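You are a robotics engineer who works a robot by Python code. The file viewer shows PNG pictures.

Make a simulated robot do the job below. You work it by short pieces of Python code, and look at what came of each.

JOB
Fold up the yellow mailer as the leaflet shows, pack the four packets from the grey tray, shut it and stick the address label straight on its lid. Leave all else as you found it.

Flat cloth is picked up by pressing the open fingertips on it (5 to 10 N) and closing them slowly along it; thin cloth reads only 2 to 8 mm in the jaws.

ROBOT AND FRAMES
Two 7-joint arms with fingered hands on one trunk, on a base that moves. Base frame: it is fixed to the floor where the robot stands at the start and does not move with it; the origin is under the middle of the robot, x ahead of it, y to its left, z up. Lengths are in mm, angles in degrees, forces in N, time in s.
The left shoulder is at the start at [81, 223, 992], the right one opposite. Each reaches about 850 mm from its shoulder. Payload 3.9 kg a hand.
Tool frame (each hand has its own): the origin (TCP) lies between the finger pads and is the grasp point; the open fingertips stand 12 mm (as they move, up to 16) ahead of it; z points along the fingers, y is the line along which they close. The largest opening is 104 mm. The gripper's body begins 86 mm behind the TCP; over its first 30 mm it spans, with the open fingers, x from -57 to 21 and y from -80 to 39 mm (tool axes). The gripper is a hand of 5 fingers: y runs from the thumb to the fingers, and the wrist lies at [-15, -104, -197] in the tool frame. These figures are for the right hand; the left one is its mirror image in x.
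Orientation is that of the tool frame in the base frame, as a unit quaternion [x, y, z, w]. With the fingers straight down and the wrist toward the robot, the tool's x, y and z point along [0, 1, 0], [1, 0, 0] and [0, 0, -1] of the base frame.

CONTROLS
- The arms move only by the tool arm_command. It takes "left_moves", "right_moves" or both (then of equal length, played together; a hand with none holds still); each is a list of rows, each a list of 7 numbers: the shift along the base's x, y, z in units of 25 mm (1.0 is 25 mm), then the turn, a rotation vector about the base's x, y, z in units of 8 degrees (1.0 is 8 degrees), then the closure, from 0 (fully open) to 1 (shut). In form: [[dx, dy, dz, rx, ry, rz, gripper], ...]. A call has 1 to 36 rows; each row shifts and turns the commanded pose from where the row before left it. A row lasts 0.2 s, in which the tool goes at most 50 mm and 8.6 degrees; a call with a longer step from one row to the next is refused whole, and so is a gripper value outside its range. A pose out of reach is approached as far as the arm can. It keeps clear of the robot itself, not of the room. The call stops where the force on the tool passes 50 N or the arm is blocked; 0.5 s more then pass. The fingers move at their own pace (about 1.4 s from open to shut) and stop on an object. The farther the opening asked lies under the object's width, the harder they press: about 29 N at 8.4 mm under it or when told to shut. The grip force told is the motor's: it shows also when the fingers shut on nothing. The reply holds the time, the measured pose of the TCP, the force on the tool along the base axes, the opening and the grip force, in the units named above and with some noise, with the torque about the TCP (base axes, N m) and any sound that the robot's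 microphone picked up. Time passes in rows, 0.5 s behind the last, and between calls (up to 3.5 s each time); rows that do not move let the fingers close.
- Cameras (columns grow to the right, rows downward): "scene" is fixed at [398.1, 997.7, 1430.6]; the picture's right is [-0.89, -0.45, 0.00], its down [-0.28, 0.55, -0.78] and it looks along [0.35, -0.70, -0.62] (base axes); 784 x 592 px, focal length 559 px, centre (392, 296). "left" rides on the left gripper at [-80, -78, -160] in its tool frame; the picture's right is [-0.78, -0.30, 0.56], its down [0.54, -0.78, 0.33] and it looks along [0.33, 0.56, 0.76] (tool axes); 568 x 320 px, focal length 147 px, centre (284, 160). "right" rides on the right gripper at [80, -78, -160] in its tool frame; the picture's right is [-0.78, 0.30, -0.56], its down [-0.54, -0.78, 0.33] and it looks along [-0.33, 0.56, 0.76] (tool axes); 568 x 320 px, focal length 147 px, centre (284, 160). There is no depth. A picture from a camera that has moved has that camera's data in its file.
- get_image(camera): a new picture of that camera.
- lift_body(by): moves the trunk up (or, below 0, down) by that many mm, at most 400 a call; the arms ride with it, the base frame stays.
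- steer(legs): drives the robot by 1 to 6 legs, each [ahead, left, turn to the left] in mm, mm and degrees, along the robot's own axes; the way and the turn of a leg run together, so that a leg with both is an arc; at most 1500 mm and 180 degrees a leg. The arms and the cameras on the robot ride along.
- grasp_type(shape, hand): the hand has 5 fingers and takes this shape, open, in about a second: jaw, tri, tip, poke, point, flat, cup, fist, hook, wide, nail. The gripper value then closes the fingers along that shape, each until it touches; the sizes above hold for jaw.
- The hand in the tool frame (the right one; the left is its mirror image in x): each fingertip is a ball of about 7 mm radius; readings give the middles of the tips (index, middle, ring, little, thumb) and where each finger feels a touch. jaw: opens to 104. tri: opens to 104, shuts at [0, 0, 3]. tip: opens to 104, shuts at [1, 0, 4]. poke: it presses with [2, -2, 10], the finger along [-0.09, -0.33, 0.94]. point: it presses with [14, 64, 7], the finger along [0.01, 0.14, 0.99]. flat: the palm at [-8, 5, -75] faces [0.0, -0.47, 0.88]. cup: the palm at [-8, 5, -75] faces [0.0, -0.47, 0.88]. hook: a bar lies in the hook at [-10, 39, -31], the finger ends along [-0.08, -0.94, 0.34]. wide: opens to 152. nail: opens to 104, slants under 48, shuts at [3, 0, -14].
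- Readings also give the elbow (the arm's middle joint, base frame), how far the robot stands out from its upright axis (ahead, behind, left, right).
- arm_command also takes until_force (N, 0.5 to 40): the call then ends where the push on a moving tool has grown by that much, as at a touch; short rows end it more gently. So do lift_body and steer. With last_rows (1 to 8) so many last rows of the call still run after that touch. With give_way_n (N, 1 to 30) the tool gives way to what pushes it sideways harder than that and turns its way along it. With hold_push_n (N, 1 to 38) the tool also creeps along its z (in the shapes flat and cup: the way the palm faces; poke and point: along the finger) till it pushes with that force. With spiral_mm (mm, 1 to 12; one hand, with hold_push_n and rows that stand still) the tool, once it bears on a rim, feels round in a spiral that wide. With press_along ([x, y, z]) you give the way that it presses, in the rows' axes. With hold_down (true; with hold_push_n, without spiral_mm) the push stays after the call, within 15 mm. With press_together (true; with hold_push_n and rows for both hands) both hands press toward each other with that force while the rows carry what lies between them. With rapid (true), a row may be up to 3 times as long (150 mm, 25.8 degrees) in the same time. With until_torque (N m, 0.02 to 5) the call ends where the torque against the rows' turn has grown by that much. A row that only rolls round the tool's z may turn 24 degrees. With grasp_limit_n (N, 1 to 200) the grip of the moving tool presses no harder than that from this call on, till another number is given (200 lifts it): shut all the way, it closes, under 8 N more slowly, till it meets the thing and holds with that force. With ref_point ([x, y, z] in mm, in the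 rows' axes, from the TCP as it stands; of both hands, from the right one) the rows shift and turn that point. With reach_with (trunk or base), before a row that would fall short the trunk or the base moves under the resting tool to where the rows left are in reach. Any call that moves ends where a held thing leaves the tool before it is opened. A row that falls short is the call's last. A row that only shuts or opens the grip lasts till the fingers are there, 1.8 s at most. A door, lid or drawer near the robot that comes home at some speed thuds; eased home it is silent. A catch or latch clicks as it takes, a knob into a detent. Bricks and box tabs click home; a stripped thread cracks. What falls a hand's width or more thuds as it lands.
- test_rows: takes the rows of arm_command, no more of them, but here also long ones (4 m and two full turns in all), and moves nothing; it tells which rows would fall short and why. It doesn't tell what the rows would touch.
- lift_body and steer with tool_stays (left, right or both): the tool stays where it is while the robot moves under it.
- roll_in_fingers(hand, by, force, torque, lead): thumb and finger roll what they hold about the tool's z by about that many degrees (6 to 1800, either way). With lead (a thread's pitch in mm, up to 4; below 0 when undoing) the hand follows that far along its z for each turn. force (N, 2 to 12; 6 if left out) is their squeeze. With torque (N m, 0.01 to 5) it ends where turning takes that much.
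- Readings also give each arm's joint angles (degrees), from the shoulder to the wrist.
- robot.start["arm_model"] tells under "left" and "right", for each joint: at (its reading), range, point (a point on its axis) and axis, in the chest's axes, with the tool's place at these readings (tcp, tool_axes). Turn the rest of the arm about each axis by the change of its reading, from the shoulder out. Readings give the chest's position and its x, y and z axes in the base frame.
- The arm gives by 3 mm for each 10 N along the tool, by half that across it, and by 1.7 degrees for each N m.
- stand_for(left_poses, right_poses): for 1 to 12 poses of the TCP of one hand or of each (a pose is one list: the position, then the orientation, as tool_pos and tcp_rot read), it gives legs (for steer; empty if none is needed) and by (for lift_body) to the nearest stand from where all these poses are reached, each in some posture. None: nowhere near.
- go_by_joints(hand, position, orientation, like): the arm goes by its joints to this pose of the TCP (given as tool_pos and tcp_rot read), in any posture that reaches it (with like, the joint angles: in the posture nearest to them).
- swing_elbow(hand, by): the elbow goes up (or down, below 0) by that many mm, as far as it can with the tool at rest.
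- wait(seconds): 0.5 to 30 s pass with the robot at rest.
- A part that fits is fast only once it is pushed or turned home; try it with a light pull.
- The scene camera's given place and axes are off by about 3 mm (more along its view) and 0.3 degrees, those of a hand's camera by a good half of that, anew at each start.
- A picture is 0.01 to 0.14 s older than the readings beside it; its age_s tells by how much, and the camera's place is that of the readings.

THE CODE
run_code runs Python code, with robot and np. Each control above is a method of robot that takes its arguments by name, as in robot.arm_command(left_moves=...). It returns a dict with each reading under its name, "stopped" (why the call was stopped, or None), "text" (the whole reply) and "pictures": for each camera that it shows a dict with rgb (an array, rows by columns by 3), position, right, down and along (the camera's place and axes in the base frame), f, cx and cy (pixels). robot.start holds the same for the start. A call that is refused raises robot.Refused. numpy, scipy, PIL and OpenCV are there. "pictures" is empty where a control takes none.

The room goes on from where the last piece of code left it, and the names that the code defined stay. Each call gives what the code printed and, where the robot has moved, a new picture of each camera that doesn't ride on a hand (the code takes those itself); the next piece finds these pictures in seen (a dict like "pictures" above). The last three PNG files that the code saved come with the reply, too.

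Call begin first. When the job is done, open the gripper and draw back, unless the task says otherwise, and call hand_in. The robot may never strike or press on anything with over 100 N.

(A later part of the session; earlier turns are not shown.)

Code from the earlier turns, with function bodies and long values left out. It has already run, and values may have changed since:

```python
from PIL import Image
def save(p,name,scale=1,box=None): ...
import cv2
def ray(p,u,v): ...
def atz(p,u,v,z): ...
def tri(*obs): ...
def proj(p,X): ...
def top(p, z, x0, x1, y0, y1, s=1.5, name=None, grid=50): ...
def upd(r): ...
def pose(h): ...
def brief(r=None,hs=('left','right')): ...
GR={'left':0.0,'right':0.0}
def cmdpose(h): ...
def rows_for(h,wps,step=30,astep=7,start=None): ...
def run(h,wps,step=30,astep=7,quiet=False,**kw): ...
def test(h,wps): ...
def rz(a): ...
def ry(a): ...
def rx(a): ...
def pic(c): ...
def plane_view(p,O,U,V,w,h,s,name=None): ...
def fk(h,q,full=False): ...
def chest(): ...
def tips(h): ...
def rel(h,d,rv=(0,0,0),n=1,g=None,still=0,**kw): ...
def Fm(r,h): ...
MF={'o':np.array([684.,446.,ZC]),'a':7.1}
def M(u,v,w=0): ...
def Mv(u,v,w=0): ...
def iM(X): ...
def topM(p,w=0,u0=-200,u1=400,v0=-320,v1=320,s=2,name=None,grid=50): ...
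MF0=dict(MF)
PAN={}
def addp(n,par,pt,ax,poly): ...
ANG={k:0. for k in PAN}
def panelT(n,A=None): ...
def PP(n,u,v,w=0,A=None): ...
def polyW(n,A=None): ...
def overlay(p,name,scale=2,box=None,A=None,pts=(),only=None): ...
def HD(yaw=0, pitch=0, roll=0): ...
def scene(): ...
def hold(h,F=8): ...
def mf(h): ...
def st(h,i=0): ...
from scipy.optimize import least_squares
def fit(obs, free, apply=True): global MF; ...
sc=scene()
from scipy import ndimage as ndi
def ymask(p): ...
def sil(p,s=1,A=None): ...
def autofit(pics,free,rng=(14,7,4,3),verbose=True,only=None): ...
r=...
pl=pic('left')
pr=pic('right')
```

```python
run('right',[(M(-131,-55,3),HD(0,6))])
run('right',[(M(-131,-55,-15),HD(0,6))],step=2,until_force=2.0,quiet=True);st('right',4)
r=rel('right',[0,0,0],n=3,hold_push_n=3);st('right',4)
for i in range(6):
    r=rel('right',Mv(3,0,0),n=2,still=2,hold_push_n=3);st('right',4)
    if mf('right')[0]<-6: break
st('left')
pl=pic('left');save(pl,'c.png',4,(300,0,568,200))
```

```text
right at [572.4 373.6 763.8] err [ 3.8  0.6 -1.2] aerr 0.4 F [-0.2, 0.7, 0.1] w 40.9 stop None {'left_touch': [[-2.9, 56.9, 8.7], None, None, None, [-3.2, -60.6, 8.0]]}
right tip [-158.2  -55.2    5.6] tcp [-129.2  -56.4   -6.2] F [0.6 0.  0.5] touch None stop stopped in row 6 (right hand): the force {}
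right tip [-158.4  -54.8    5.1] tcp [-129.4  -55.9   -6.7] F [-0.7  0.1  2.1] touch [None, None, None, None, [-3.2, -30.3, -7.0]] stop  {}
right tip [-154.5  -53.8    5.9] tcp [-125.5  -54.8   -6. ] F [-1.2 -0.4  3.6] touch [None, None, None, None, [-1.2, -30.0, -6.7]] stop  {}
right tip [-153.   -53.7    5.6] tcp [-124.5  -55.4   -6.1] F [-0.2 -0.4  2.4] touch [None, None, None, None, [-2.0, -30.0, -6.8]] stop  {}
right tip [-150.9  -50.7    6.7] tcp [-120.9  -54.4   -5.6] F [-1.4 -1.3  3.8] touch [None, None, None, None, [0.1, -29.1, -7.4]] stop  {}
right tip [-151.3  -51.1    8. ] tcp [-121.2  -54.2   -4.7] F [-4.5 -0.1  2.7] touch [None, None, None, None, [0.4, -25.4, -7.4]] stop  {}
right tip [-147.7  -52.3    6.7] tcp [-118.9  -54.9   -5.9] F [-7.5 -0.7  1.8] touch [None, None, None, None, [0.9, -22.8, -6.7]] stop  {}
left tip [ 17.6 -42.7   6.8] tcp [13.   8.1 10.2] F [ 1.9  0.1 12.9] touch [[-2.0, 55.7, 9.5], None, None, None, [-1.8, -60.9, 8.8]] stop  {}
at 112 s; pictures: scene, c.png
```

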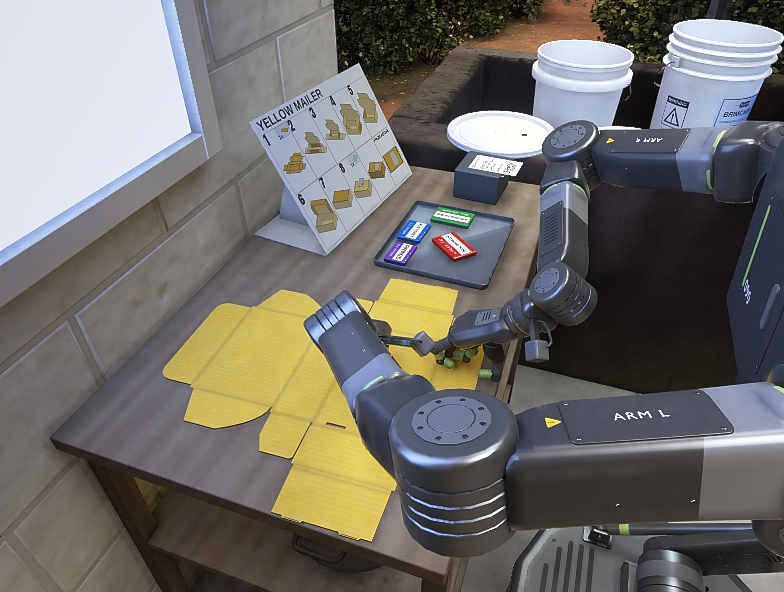

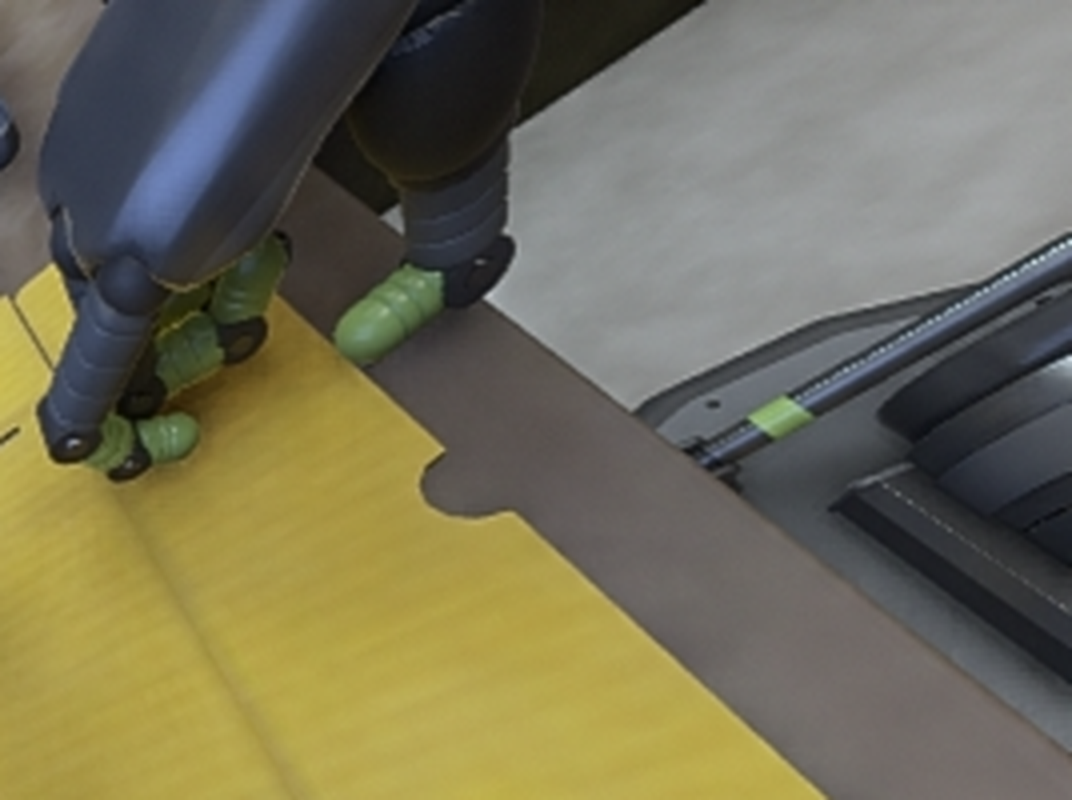

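```python
ims=[]
for i in range(4):
    r=rel('right',Mv(0.2,0,2.5),still=2);st('right',4)
    pl=pic('left');ims.append(Image.fromarray(pl['rgb']).crop((340,30,480,150)).resize((560,480),Image.BICUBIC))
def sheet(ims,name,cols=2):
    w,h=ims[0].size;o=Image.new('RGB',(w*cols,h*((len(ims)+cols-1)//cols)))
    for i,m in enumerate(ims):o.paste(m,(w*(i%cols),h*(i//cols)))
    o.save(name)
sheet(ims,'a.png')
```

```text
right tip [-146.5  -50.2    7.2] tcp [-116.4  -54.8   -4.6] F [-6.  -0.5 -0.7] touch [None, None, None, None, [0.4, -22.8, -7.6]] stop  {}
right tip [-145.5  -52.6    9.4] tcp [-116.5  -56.4   -2.4] F [-5.   0.1 -1. ] touch [None, None, None, None, [-0.3, -22.2, -7.5]] stop  {}
right tip [-143.   -52.8   14.8] tcp [-113.5  -54.7    2.8] F [-0.5  0.3 -0.2] touch None stop  {}
right tip [-142.3  -54.6   15.7] tcp [-112.8  -55.3    4.1] F [0.7 0.  0.1] touch None stop  {}
at 121 s; pictures: scene, a.png
```

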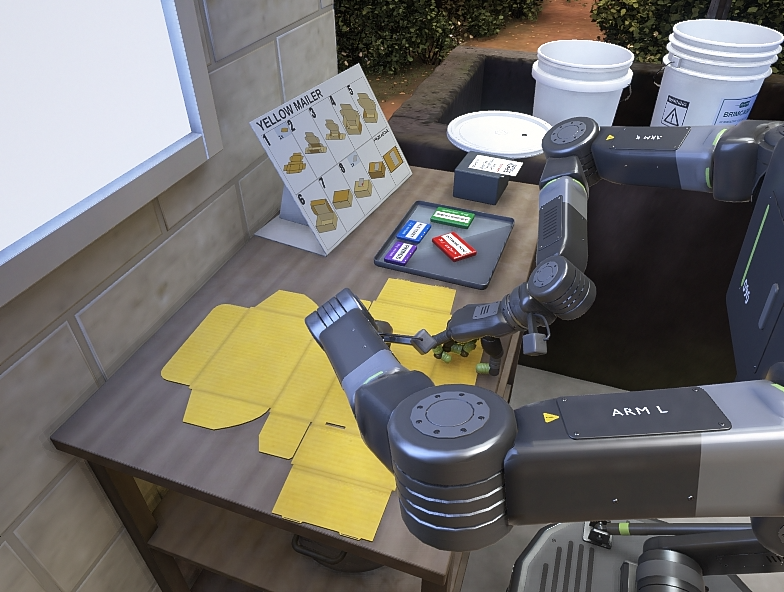

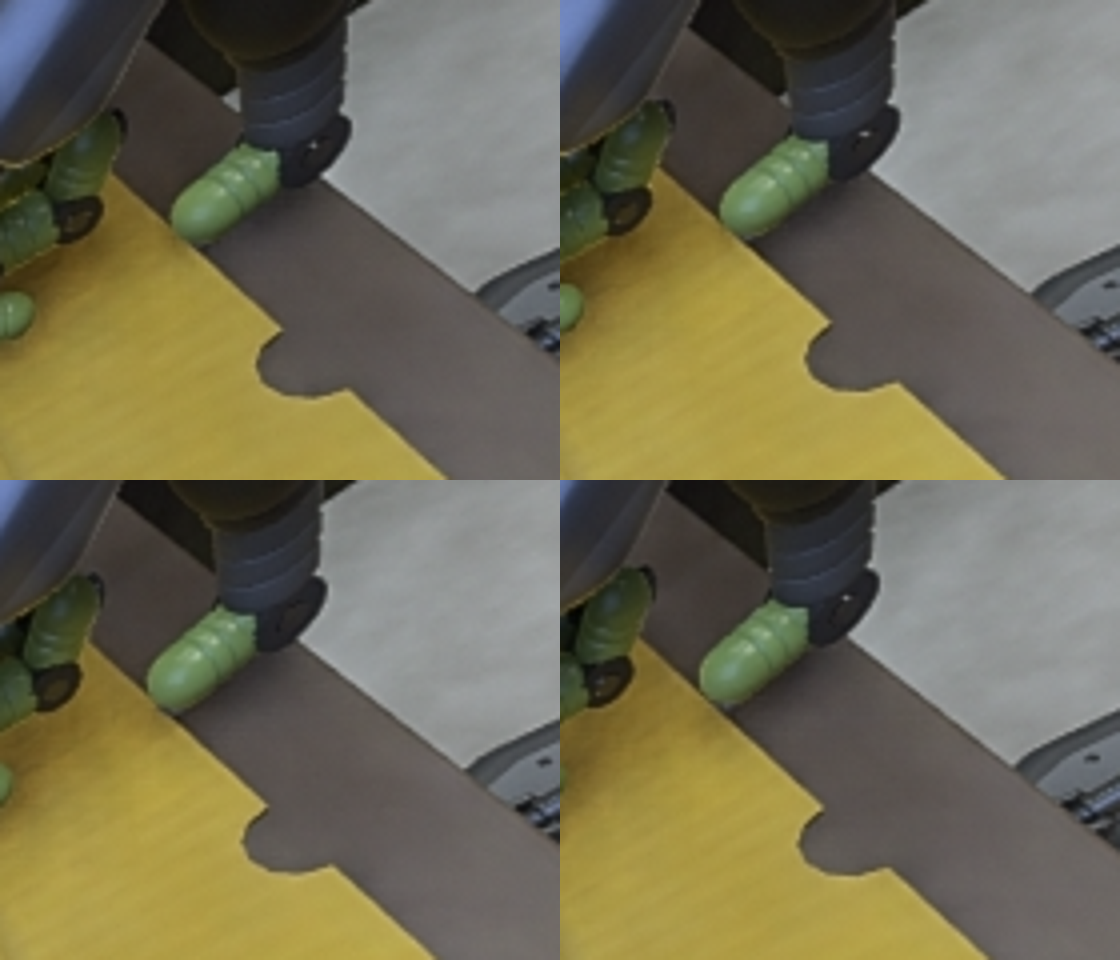

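```python
run('right',[(M(-125,-50,15),HD(0,6))])
ims=[]
for g in (0.55,0.5,0.45,0.4,0.3,0.2):
    r=rel('right',[0,0,0],g=g,still=1);print(g,r['right_gripper_width'],r['right_fingertips'][0],r['right_fingertips'][4])
    pl=pic('left');ims.append(Image.fromarray(pl['rgb']).crop((290,0,500,150)).resize((630,450),Image.BICUBIC))
sheet(ims,'a.png')
sc=scene();pr=pic('right');autofit([sc,pl,pr],['u','v','a'])
```

```text
right at [574.  377.8 775. ] err [ 0.3 -1.  -2. ] aerr 0.4 F [0.0, -0.1, -0.8] w 40.7 stop None {'left_touch': [[-0.1, 59.4, 8.5], None, None, None, [-2.8, -60.9, 8.7]]}
0.55 45.3 [1.1, 30.7, -13.6] [1.3, -30.3, -14.1]
0.5 51.7 [0.4, 33.3, -10.9] [0.6, -34.1, -12.9]
0.45 56.9 [0.4, 35.9, -7.1] [0.1, -35.9, -7.7]
0.4 62.1 [-0.1, 38.3, -3.3] [1.4, -38.8, -3.5]
0.3 72.1 [0.7, 42.6, 3.5] [1.6, -44.2, 3.4]
0.2 82.8 [0.5, 48.5, 4.2] [0.4, -49.7, 3.2]
fit o [9.1 1.5 0. ] a 10.2 {} n 333 med 0.60
at 134 s; pictures: scene, a.png
```

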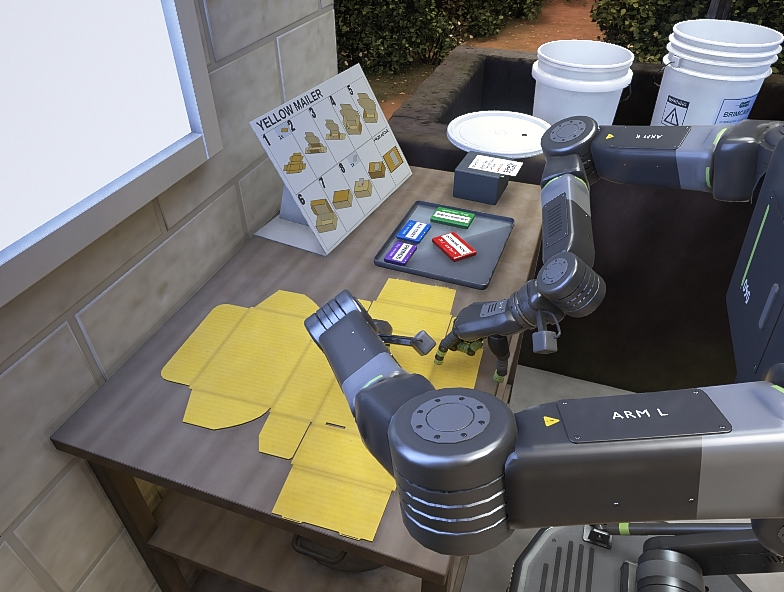

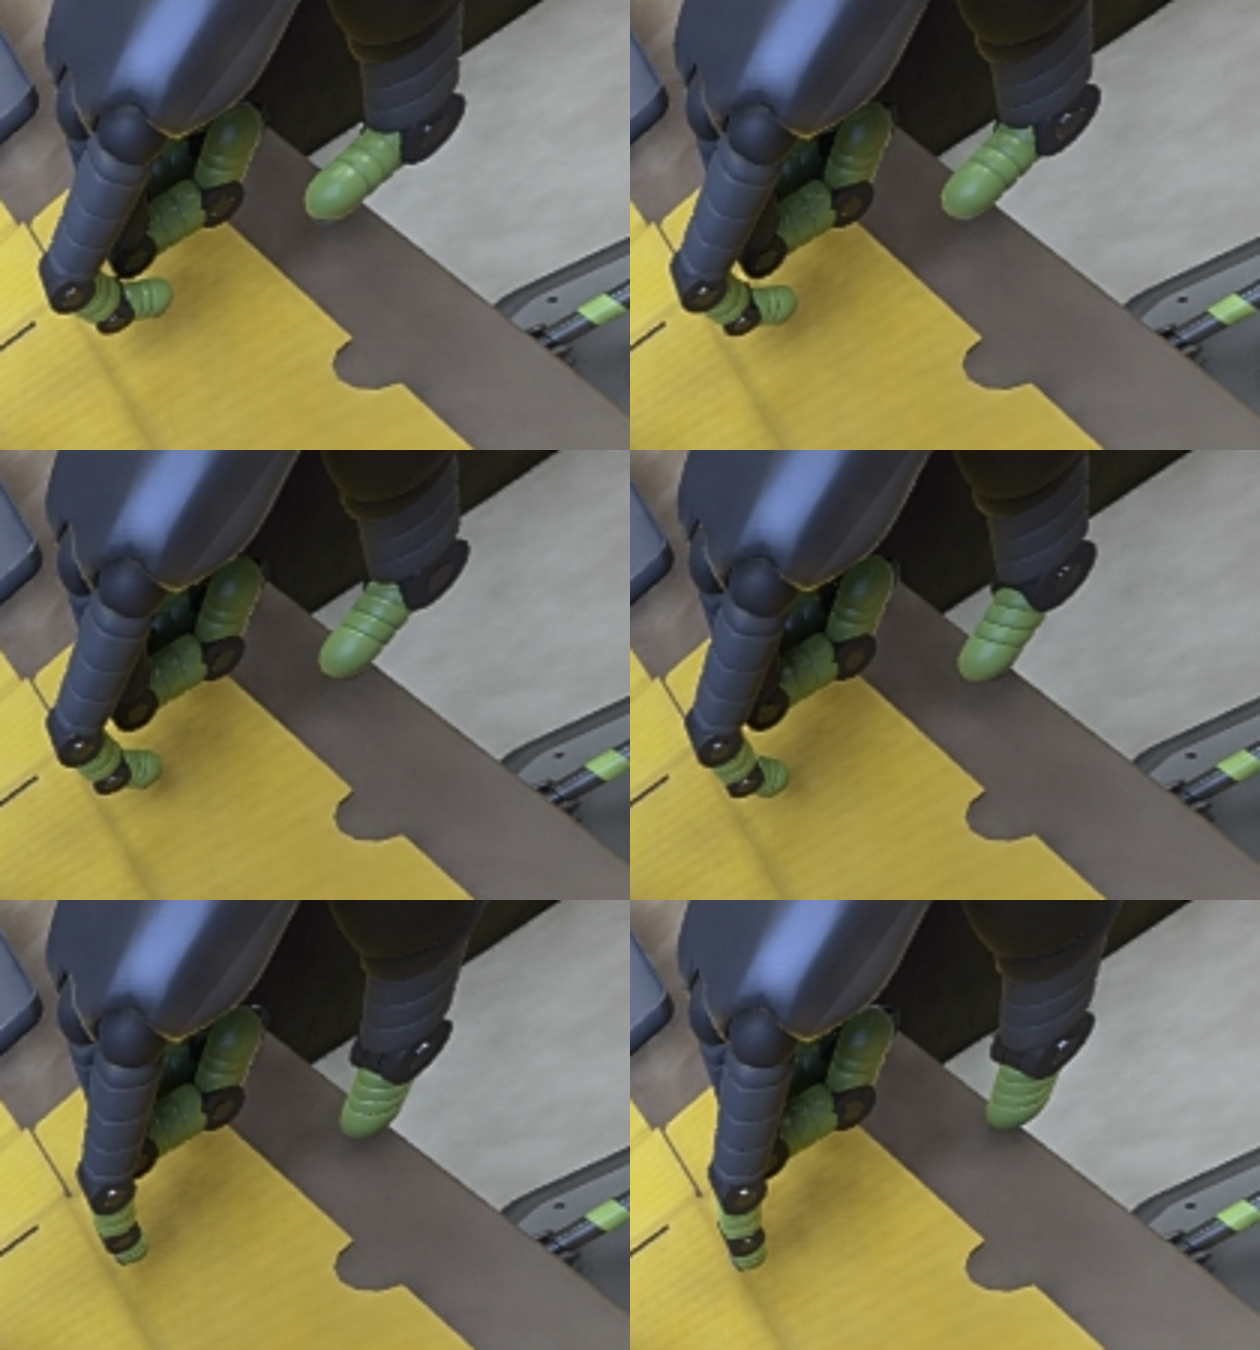

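```python
r=rel('right',[0,0,0],g=0.47,still=1);print(r['right_fingertips'][4])
run('right',[(M(-125,-40,8),HD(0,5))])
run('right',[(M(-125,-40,-15),HD(0,5))],step=2,until_force=2.0,quiet=True);st('right',4)
r=rel('right',[0,0,0],n=3,hold_push_n=3);st('right',4)
for i in range(6):
    r=rel('right',Mv(3,0,0),n=2,still=2,hold_push_n=3);st('right',4)
    if mf('right')[0]<-5: break
ims=[]
for i in range(4):
    pl=pic('left');ims.append(Image.fromarray(pl['rgb']).crop((340,30,480,150)).resize((560,480),Image.BICUBIC))
    r=rel('right',Mv(0.2,0,2.5),still=2);st('right',4)
sheet(ims,'a.png')
```

```text
[0.5, -35.0, -8.7]
right at [578.5 387.9 771.2] err [ 0.7 -0.4  1.2] aerr 0.4 F [0.0, -0.6, 0.1] w 55.0 stop None {'left_touch': [[-2.7, 57.3, 8.8], None, None, None, [-3.5, -62.5, 8.7]]}
right tip [-162.4  -40.1    7.1] tcp [-126.5  -41.     1.7] F [0.6 0.5 0.4] touch [None, None, None, None, [-3.4, -32.6, 0.4]] stop stopped in row 7 (right hand): the force {}
right tip [-162.2  -39.2    6.5] tcp [-126.8  -38.7   -0.6] F [-0.7  0.3  2.7] touch [None, None, None, None, [-3.3, -32.2, -2.4]] stop  {}
right tip [-159.9  -39.1    6.2] tcp [-123.3  -39.6    0.5] F [-1.1 -0.6  4.3] touch [None, None, None, None, [-3.4, -33.1, 0.4]] stop  {}
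right tip [-155.9  -40.     7.2] tcp [-119.9  -40.1    0.9] F [-0.7  0.1  1.6] touch [None, None, None, None, [-3.2, -32.0, -0.1]] stop  {}
right tip [-155.4  -39.     7.3] tcp [-118.2  -38.8    0. ] F [-1.3  0.6  4. ] touch [None, None, None, None, [-4.0, -33.1, 0.0]] stop  {}
right tip [-150.4  -40.1    6.1] tcp [-114.6  -40.1    0.5] F [-0.5 -0.2  2.9] touch [None, None, None, None, [-3.4, -32.0, -0.3]] stop  {}
right tip [-149.5  -38.9    7.4] tcp [-113.   -38.6    0.8] F [-2.4 -0.1  2.3] touch [None, None, None, None, [0.0, -32.2, -3.2]] stop  {}
right tip [-149.2  -38.3    6.8] tcp [-111.3  -38.4    1. ] F [-5.5 -0.5  3.9] touch [None, None, None, None, [-0.3, -34.3, -1.5]] stop  {}
right tip [-148.   -40.2    8.8] tcp [-111.   -39.6    2.2] F [-5.8 -0.3 -0.2] touch [None, None, None, None, [-2.5, -32.5, -0.8]] stop  {}
right tip [-146.9  -38.9   11.5] tcp [-109.9  -38.4    4.9] F [-5.2 -0.5 -0.8] touch [None, None, None, None, [-3.5, -33.6, -0.8]] stop  {}
right tip [-148.3  -39.4   14.2] tcp [-111.3  -39.     7.7] F [-5.  -0.1 -1.3] touch [None, None, None, None, [-3.4, -33.0, -1.3]] stop  {}
right tip [-143.7  -40.1   18.6] tcp [-108.2  -39.8   12.3] F [-0.   0.3  0.1] touch None stop  {}
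at 157 s; pictures: scene, a.png
```

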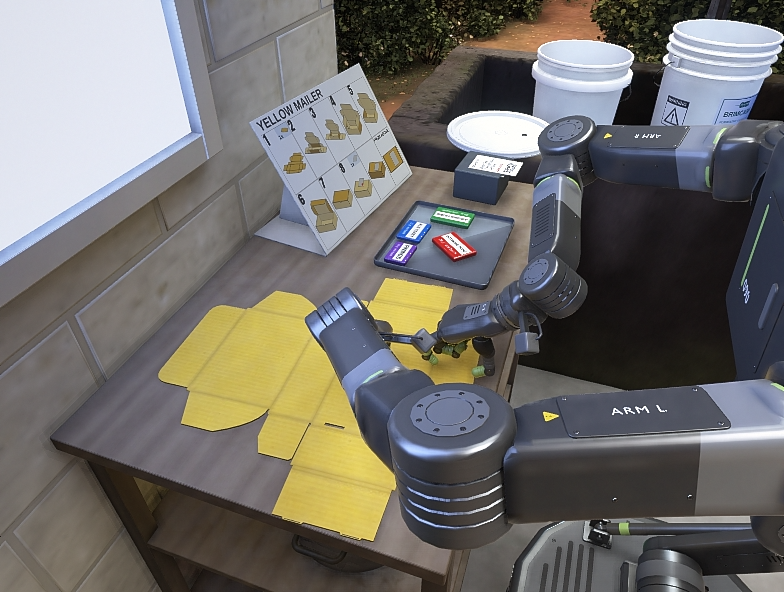

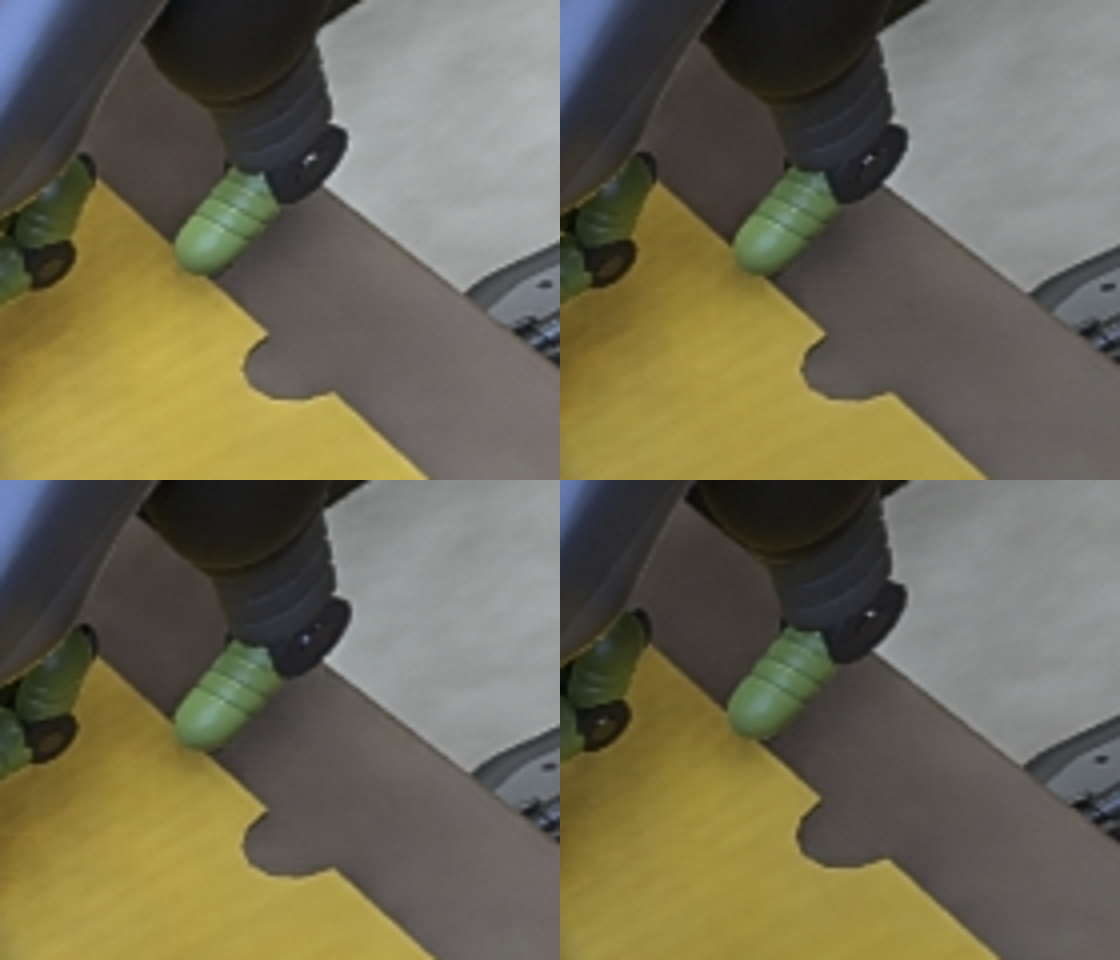

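```python
def M0(u,v,w=0): return MF0['o']+rz(MF0['a']).apply([u,v,w])
def look(free=('u','v','a'),cams=('scene','left','right'),rng=(14,7,4,3),show=True,only=None):
    global sc,pl,pr
    sc=scene();pl=pic('left');pr=pic('right');d={'scene':sc,'left':pl,'right':pr}
    if free: autofit([d[c] for c in cams],list(free),rng=rng,only=only)
    if show: showall()
def showall():
    overlay(sc,'a.png',2.4,(90,130,590,570));overlay(pl,'b.png');overlay(pr,'c.png')
run('right',[(M(-130,-120,90),HD(0,5),0.55)])
look(show=False)
def drag(h,o_new,a_new,F=6,step=8):
    p,R=pose(h);da=a_new-MF['a']
    p2=o_new+rz(da).apply(p-MF['o']);R2=rz(da)*R
    r=run(h,[(p2,R2)],step=step,astep=2,hold_push_n=F)
    MF['o']=np.array(o_new,float);MF['a']=a_new
drag('left',M0(-65,5),7.1)
look()
```

```text
right at [587.2 311.3 849.6] err [ 0.2  2.7 -2.4] aerr 0.1 F [0.3, -0.6, 0.8] w 46.0 stop None {'left_touch': [[-3.3, 57.5, 9.1], None, None, None, [-3.0, -61.7, 8.9]]}
fit o [12.1  1.8  0. ] a 10.9 {} n 376 med 0.57
left at [625.9 452.4 773.8] err [1.2 1.1 1.8] aerr 0.4 F [1.9, -0.6, 7.2] w 90.1 stop None {'left_touch': [[-1.5, 52.2, 11.2], None, None, None, None]}
fit o [-46.9  -2.2   0. ] a 8.7 {} n 68 med 0.73
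at 165 s; pictures: scene, a.png, b.png, c.png
```

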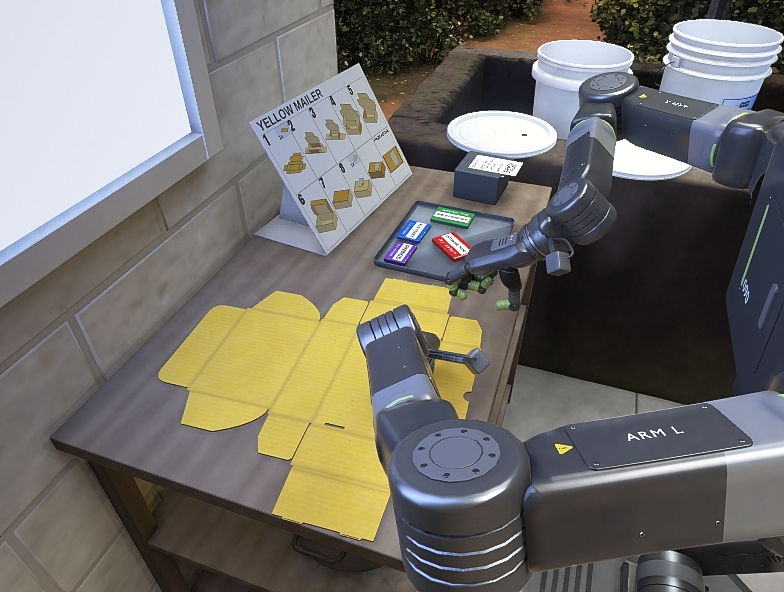

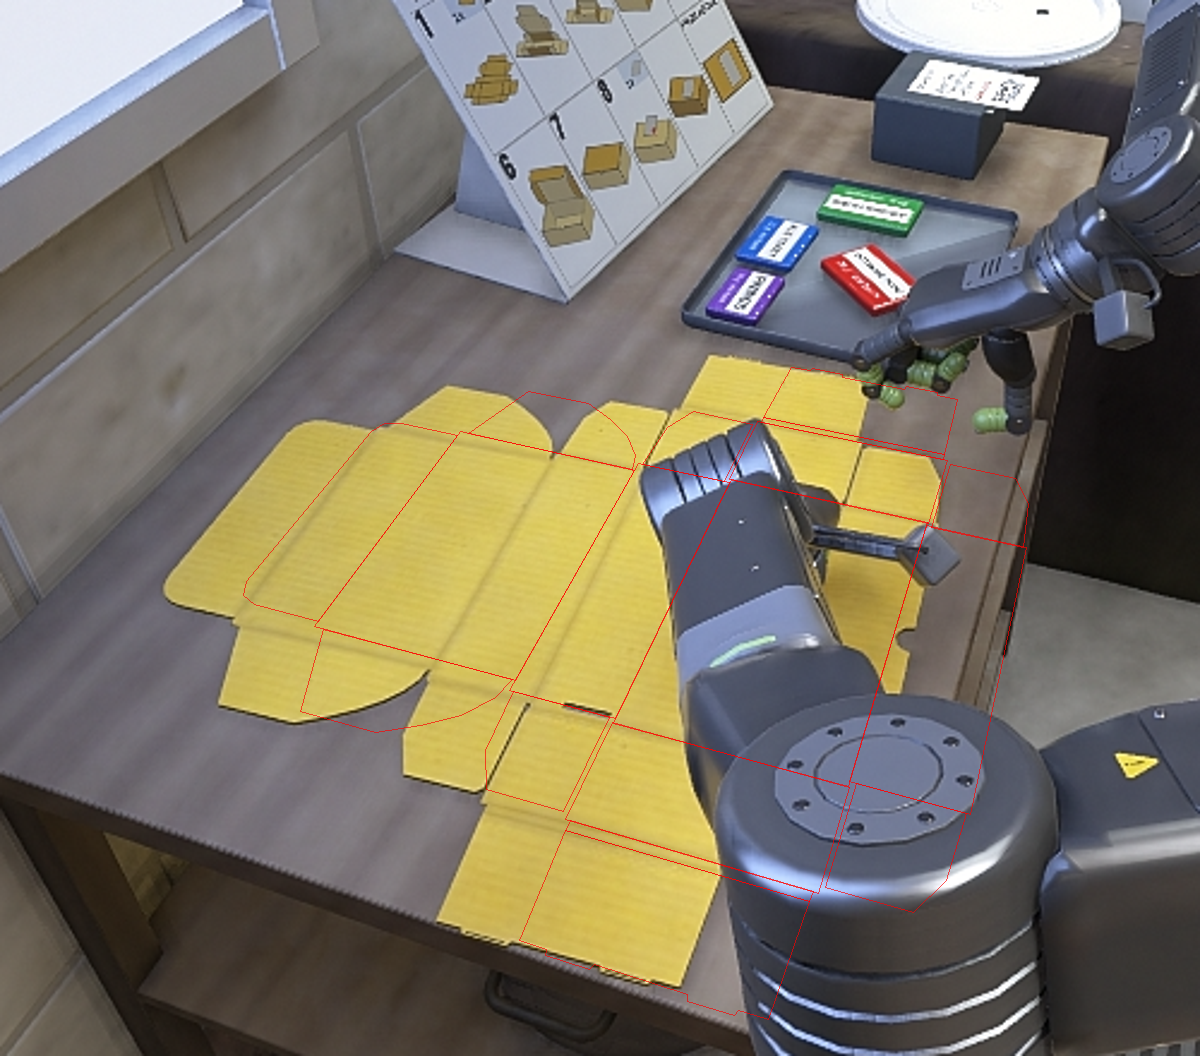

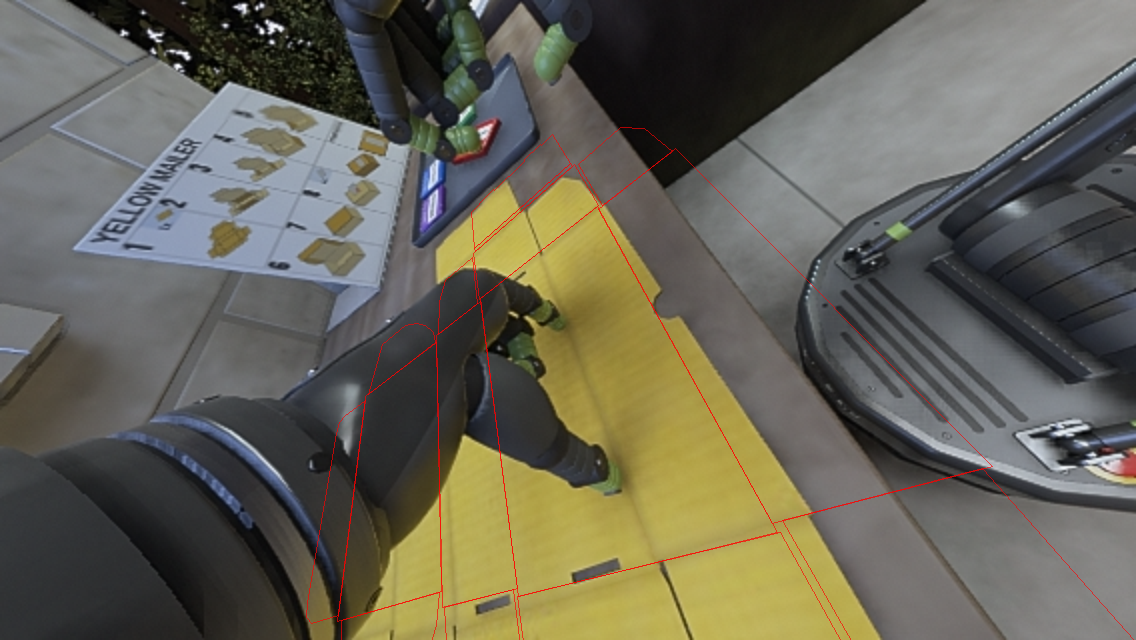

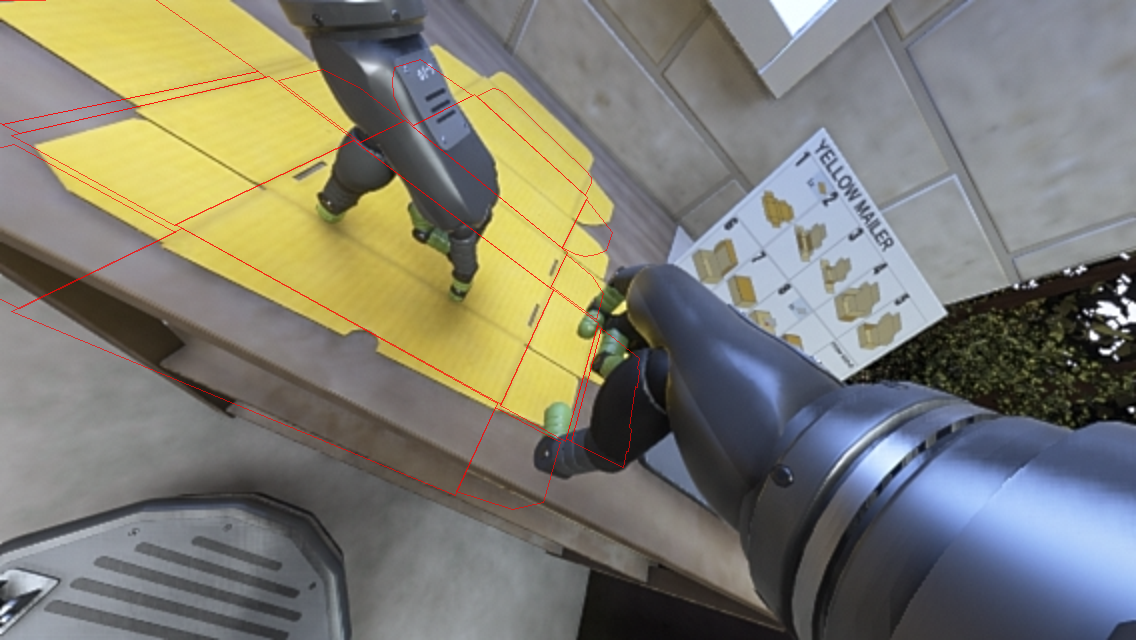

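```python
MF['o']=M0(12.1,1.8);MF['a']=10.9
run('left',[(pose('left')[0]+[0,0,60],None)])
r=upd(robot.grasp_type(shape='flat',hand='left'));GR['left']=0;print(r['left_fingertips'])
look(show=False)
run('left',[(M(0,90,30),HD(-60))])
print(iM(tips('left')))
look()
```

```text
left at [623.2 450.5 832.5] err [-2.7 -1.9 -1.3] aerr 0.9 F [-0.5, -0.3, 0.8] w 94.0 stop None {}
[[-12.1, 94.6, -22.6], [10.7, 104.0, -17.4], [32.1, 87.6, -15.0], [54.1, 67.2, -28.8], [-46.8, 52.2, -44.9]]
fit o [11.9  2.   0. ] a 10.9 {} n 350 med 0.58
left at [679.2 541.8 791.1] err [-0.2  2.9 -0.9] aerr 0.4 F [0.3, -0.1, 0.4] w 0.0 stop None {}
[[37.9  3.8 54.1]
 [62.7  6.1 47.6]
 [78.1 24.8 52.1]
 [85.4 54.6 65.6]
 [-6.4 23.2 75.9]]
fit o [11.8  1.7  0. ] a 11.0 {} n 453 med 0.94
at 171 s; pictures: scene, a.png, b.png, c.png
```

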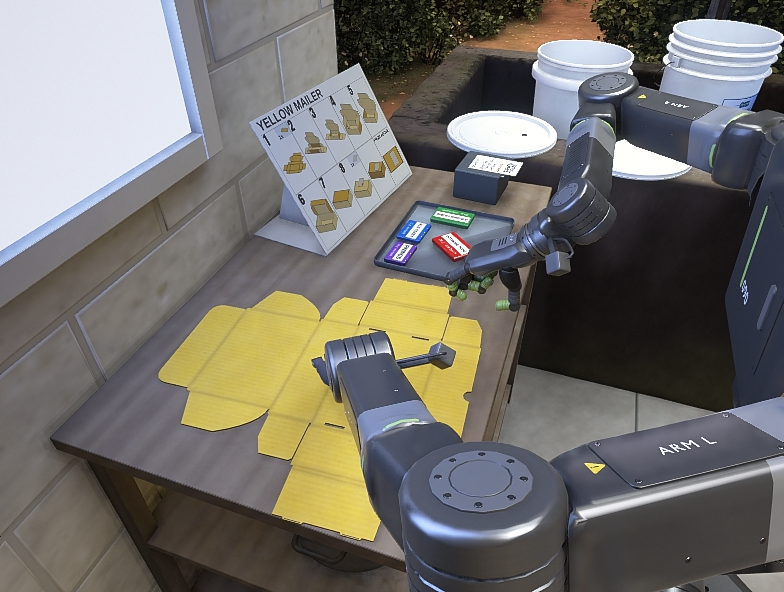

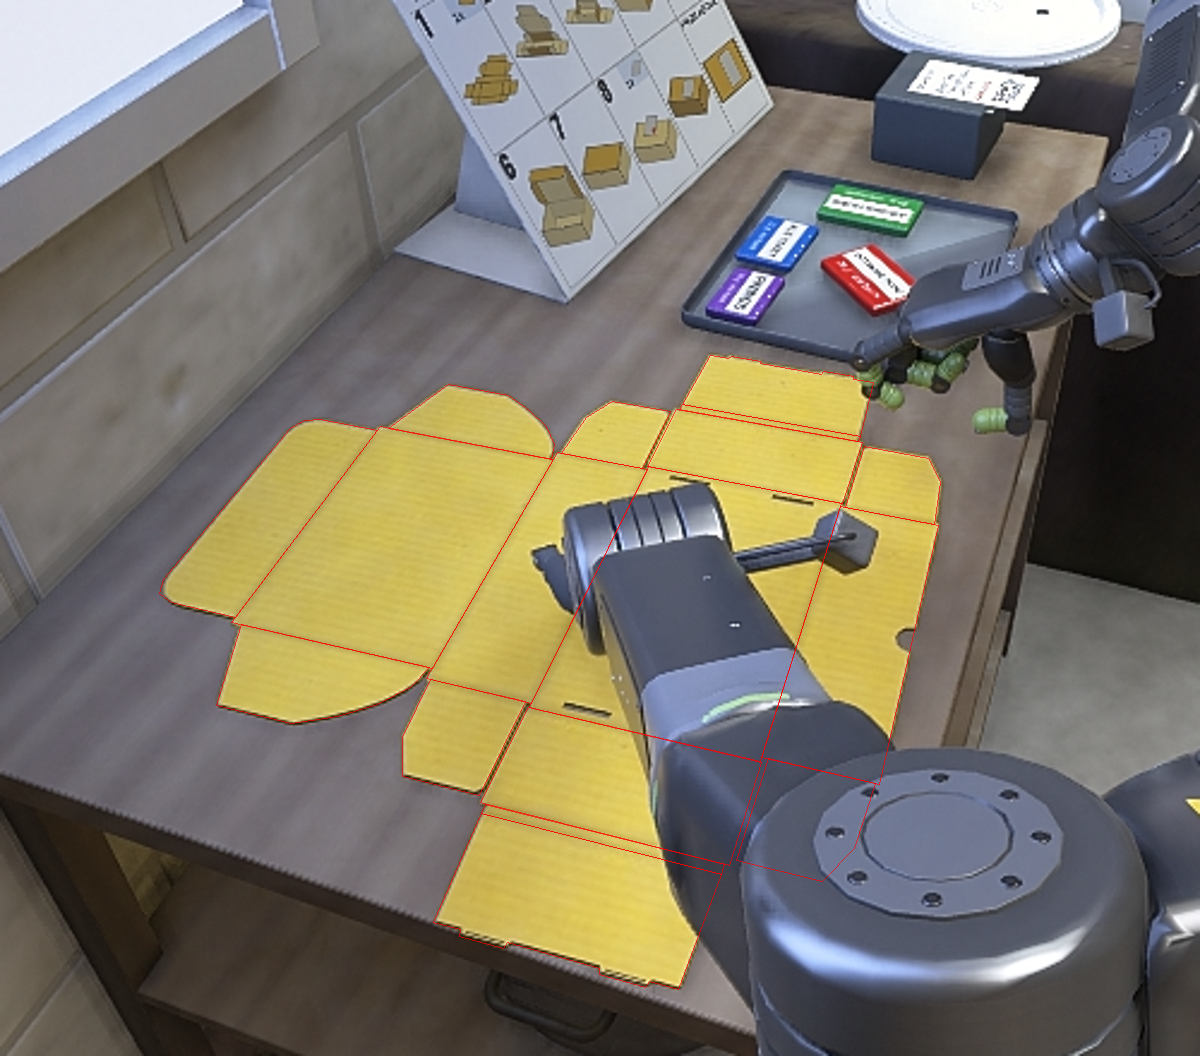

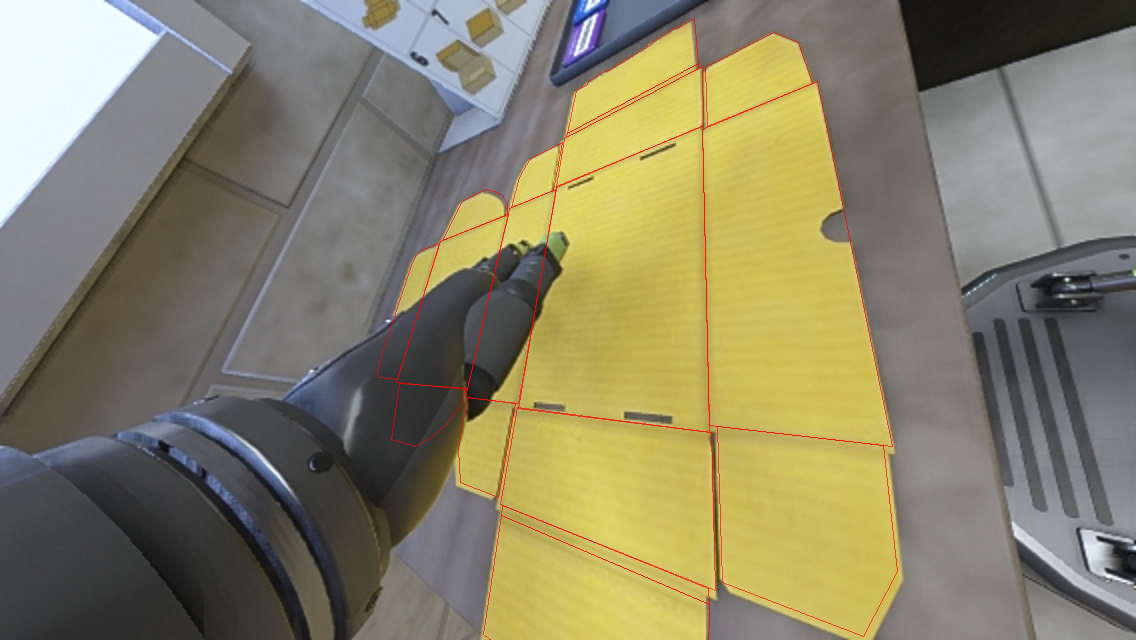

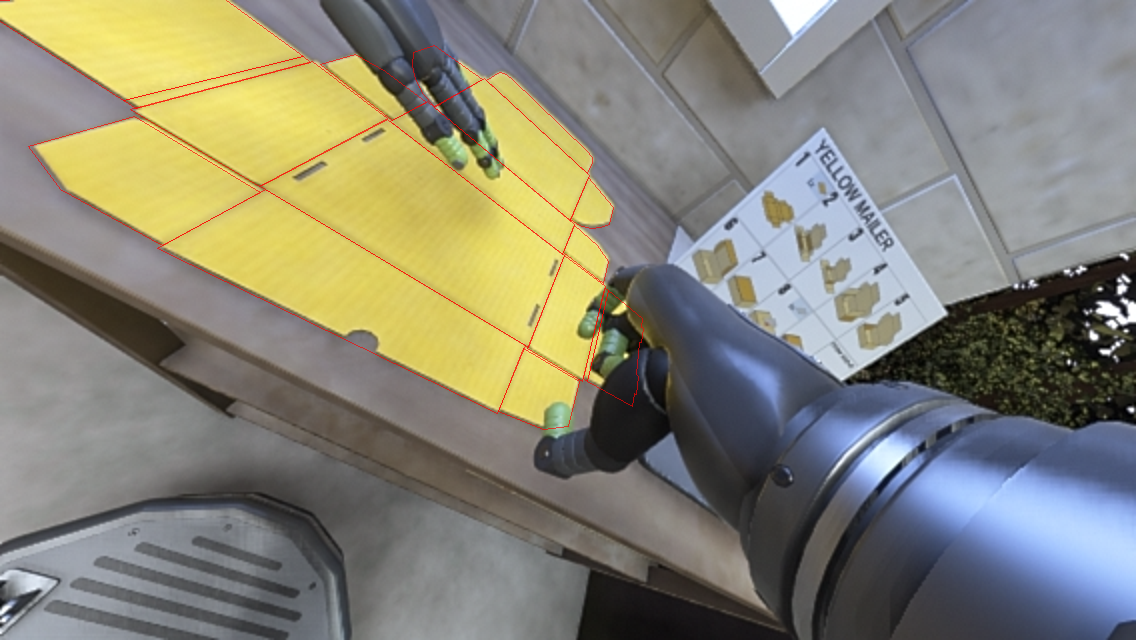

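```python
def press(h,F=8,keep=False,n=4):
    run(h,[(pose(h)[0]+[0,0,-70],None)],step=4,until_force=2.0,quiet=True)
    r=upd(robot.arm_command(**{h+'_moves':[[0,0,0,0,0,0,GR[h]]]*n},hold_push_n=F,press_along=[0,0,-1],**({'hold_down':True} if keep else {})))
    st(h)
def drag(h,o_new,a_new,F=6,step=8):
    p,R=pose(h);da=a_new-MF['a']
    p2=o_new+rz(da).apply(p-MF['o']);R2=rz(da)*R
    r=run(h,[(p2,R2)],step=step,astep=2,hold_push_n=F,press_along=[0,0,-1])
    MF['o']=np.array(o_new,float);MF['a']=a_new
press('left',7);print(iM(tips('left')))
drag('left',M0(-60,5),7.1,F=7)
look(rng=(25,14,7,4,3))
```

```text
left tip [36.8  0.2  9.2] tcp [ -0.4  89.  -17.2] F [-0.3  0.9  2.9] touch [None, [10.8, 107.2, -15.5], None, None, None] stop  {}
[[36.8  0.2  9.2]
 [62.2  2.4  4.8]
 [77.  21.1  7.4]
 [84.2 51.1 20.7]
 [-7.7 19.9 30.2]]
left at [615.7 531.9 744.4] err [ 2.4 -1.  -0.4] aerr 1.1 F [3.2, 0.5, 7.3] w 0.0 stop None {'left_touch': [None, [10.8, 107.5, -15.2], None, None, None]}
fit o [-17.8   1.9   0. ] a 11.2 {} n 430 med 0.69
at 177 s; pictures: scene, a.png, b.png, c.png
```

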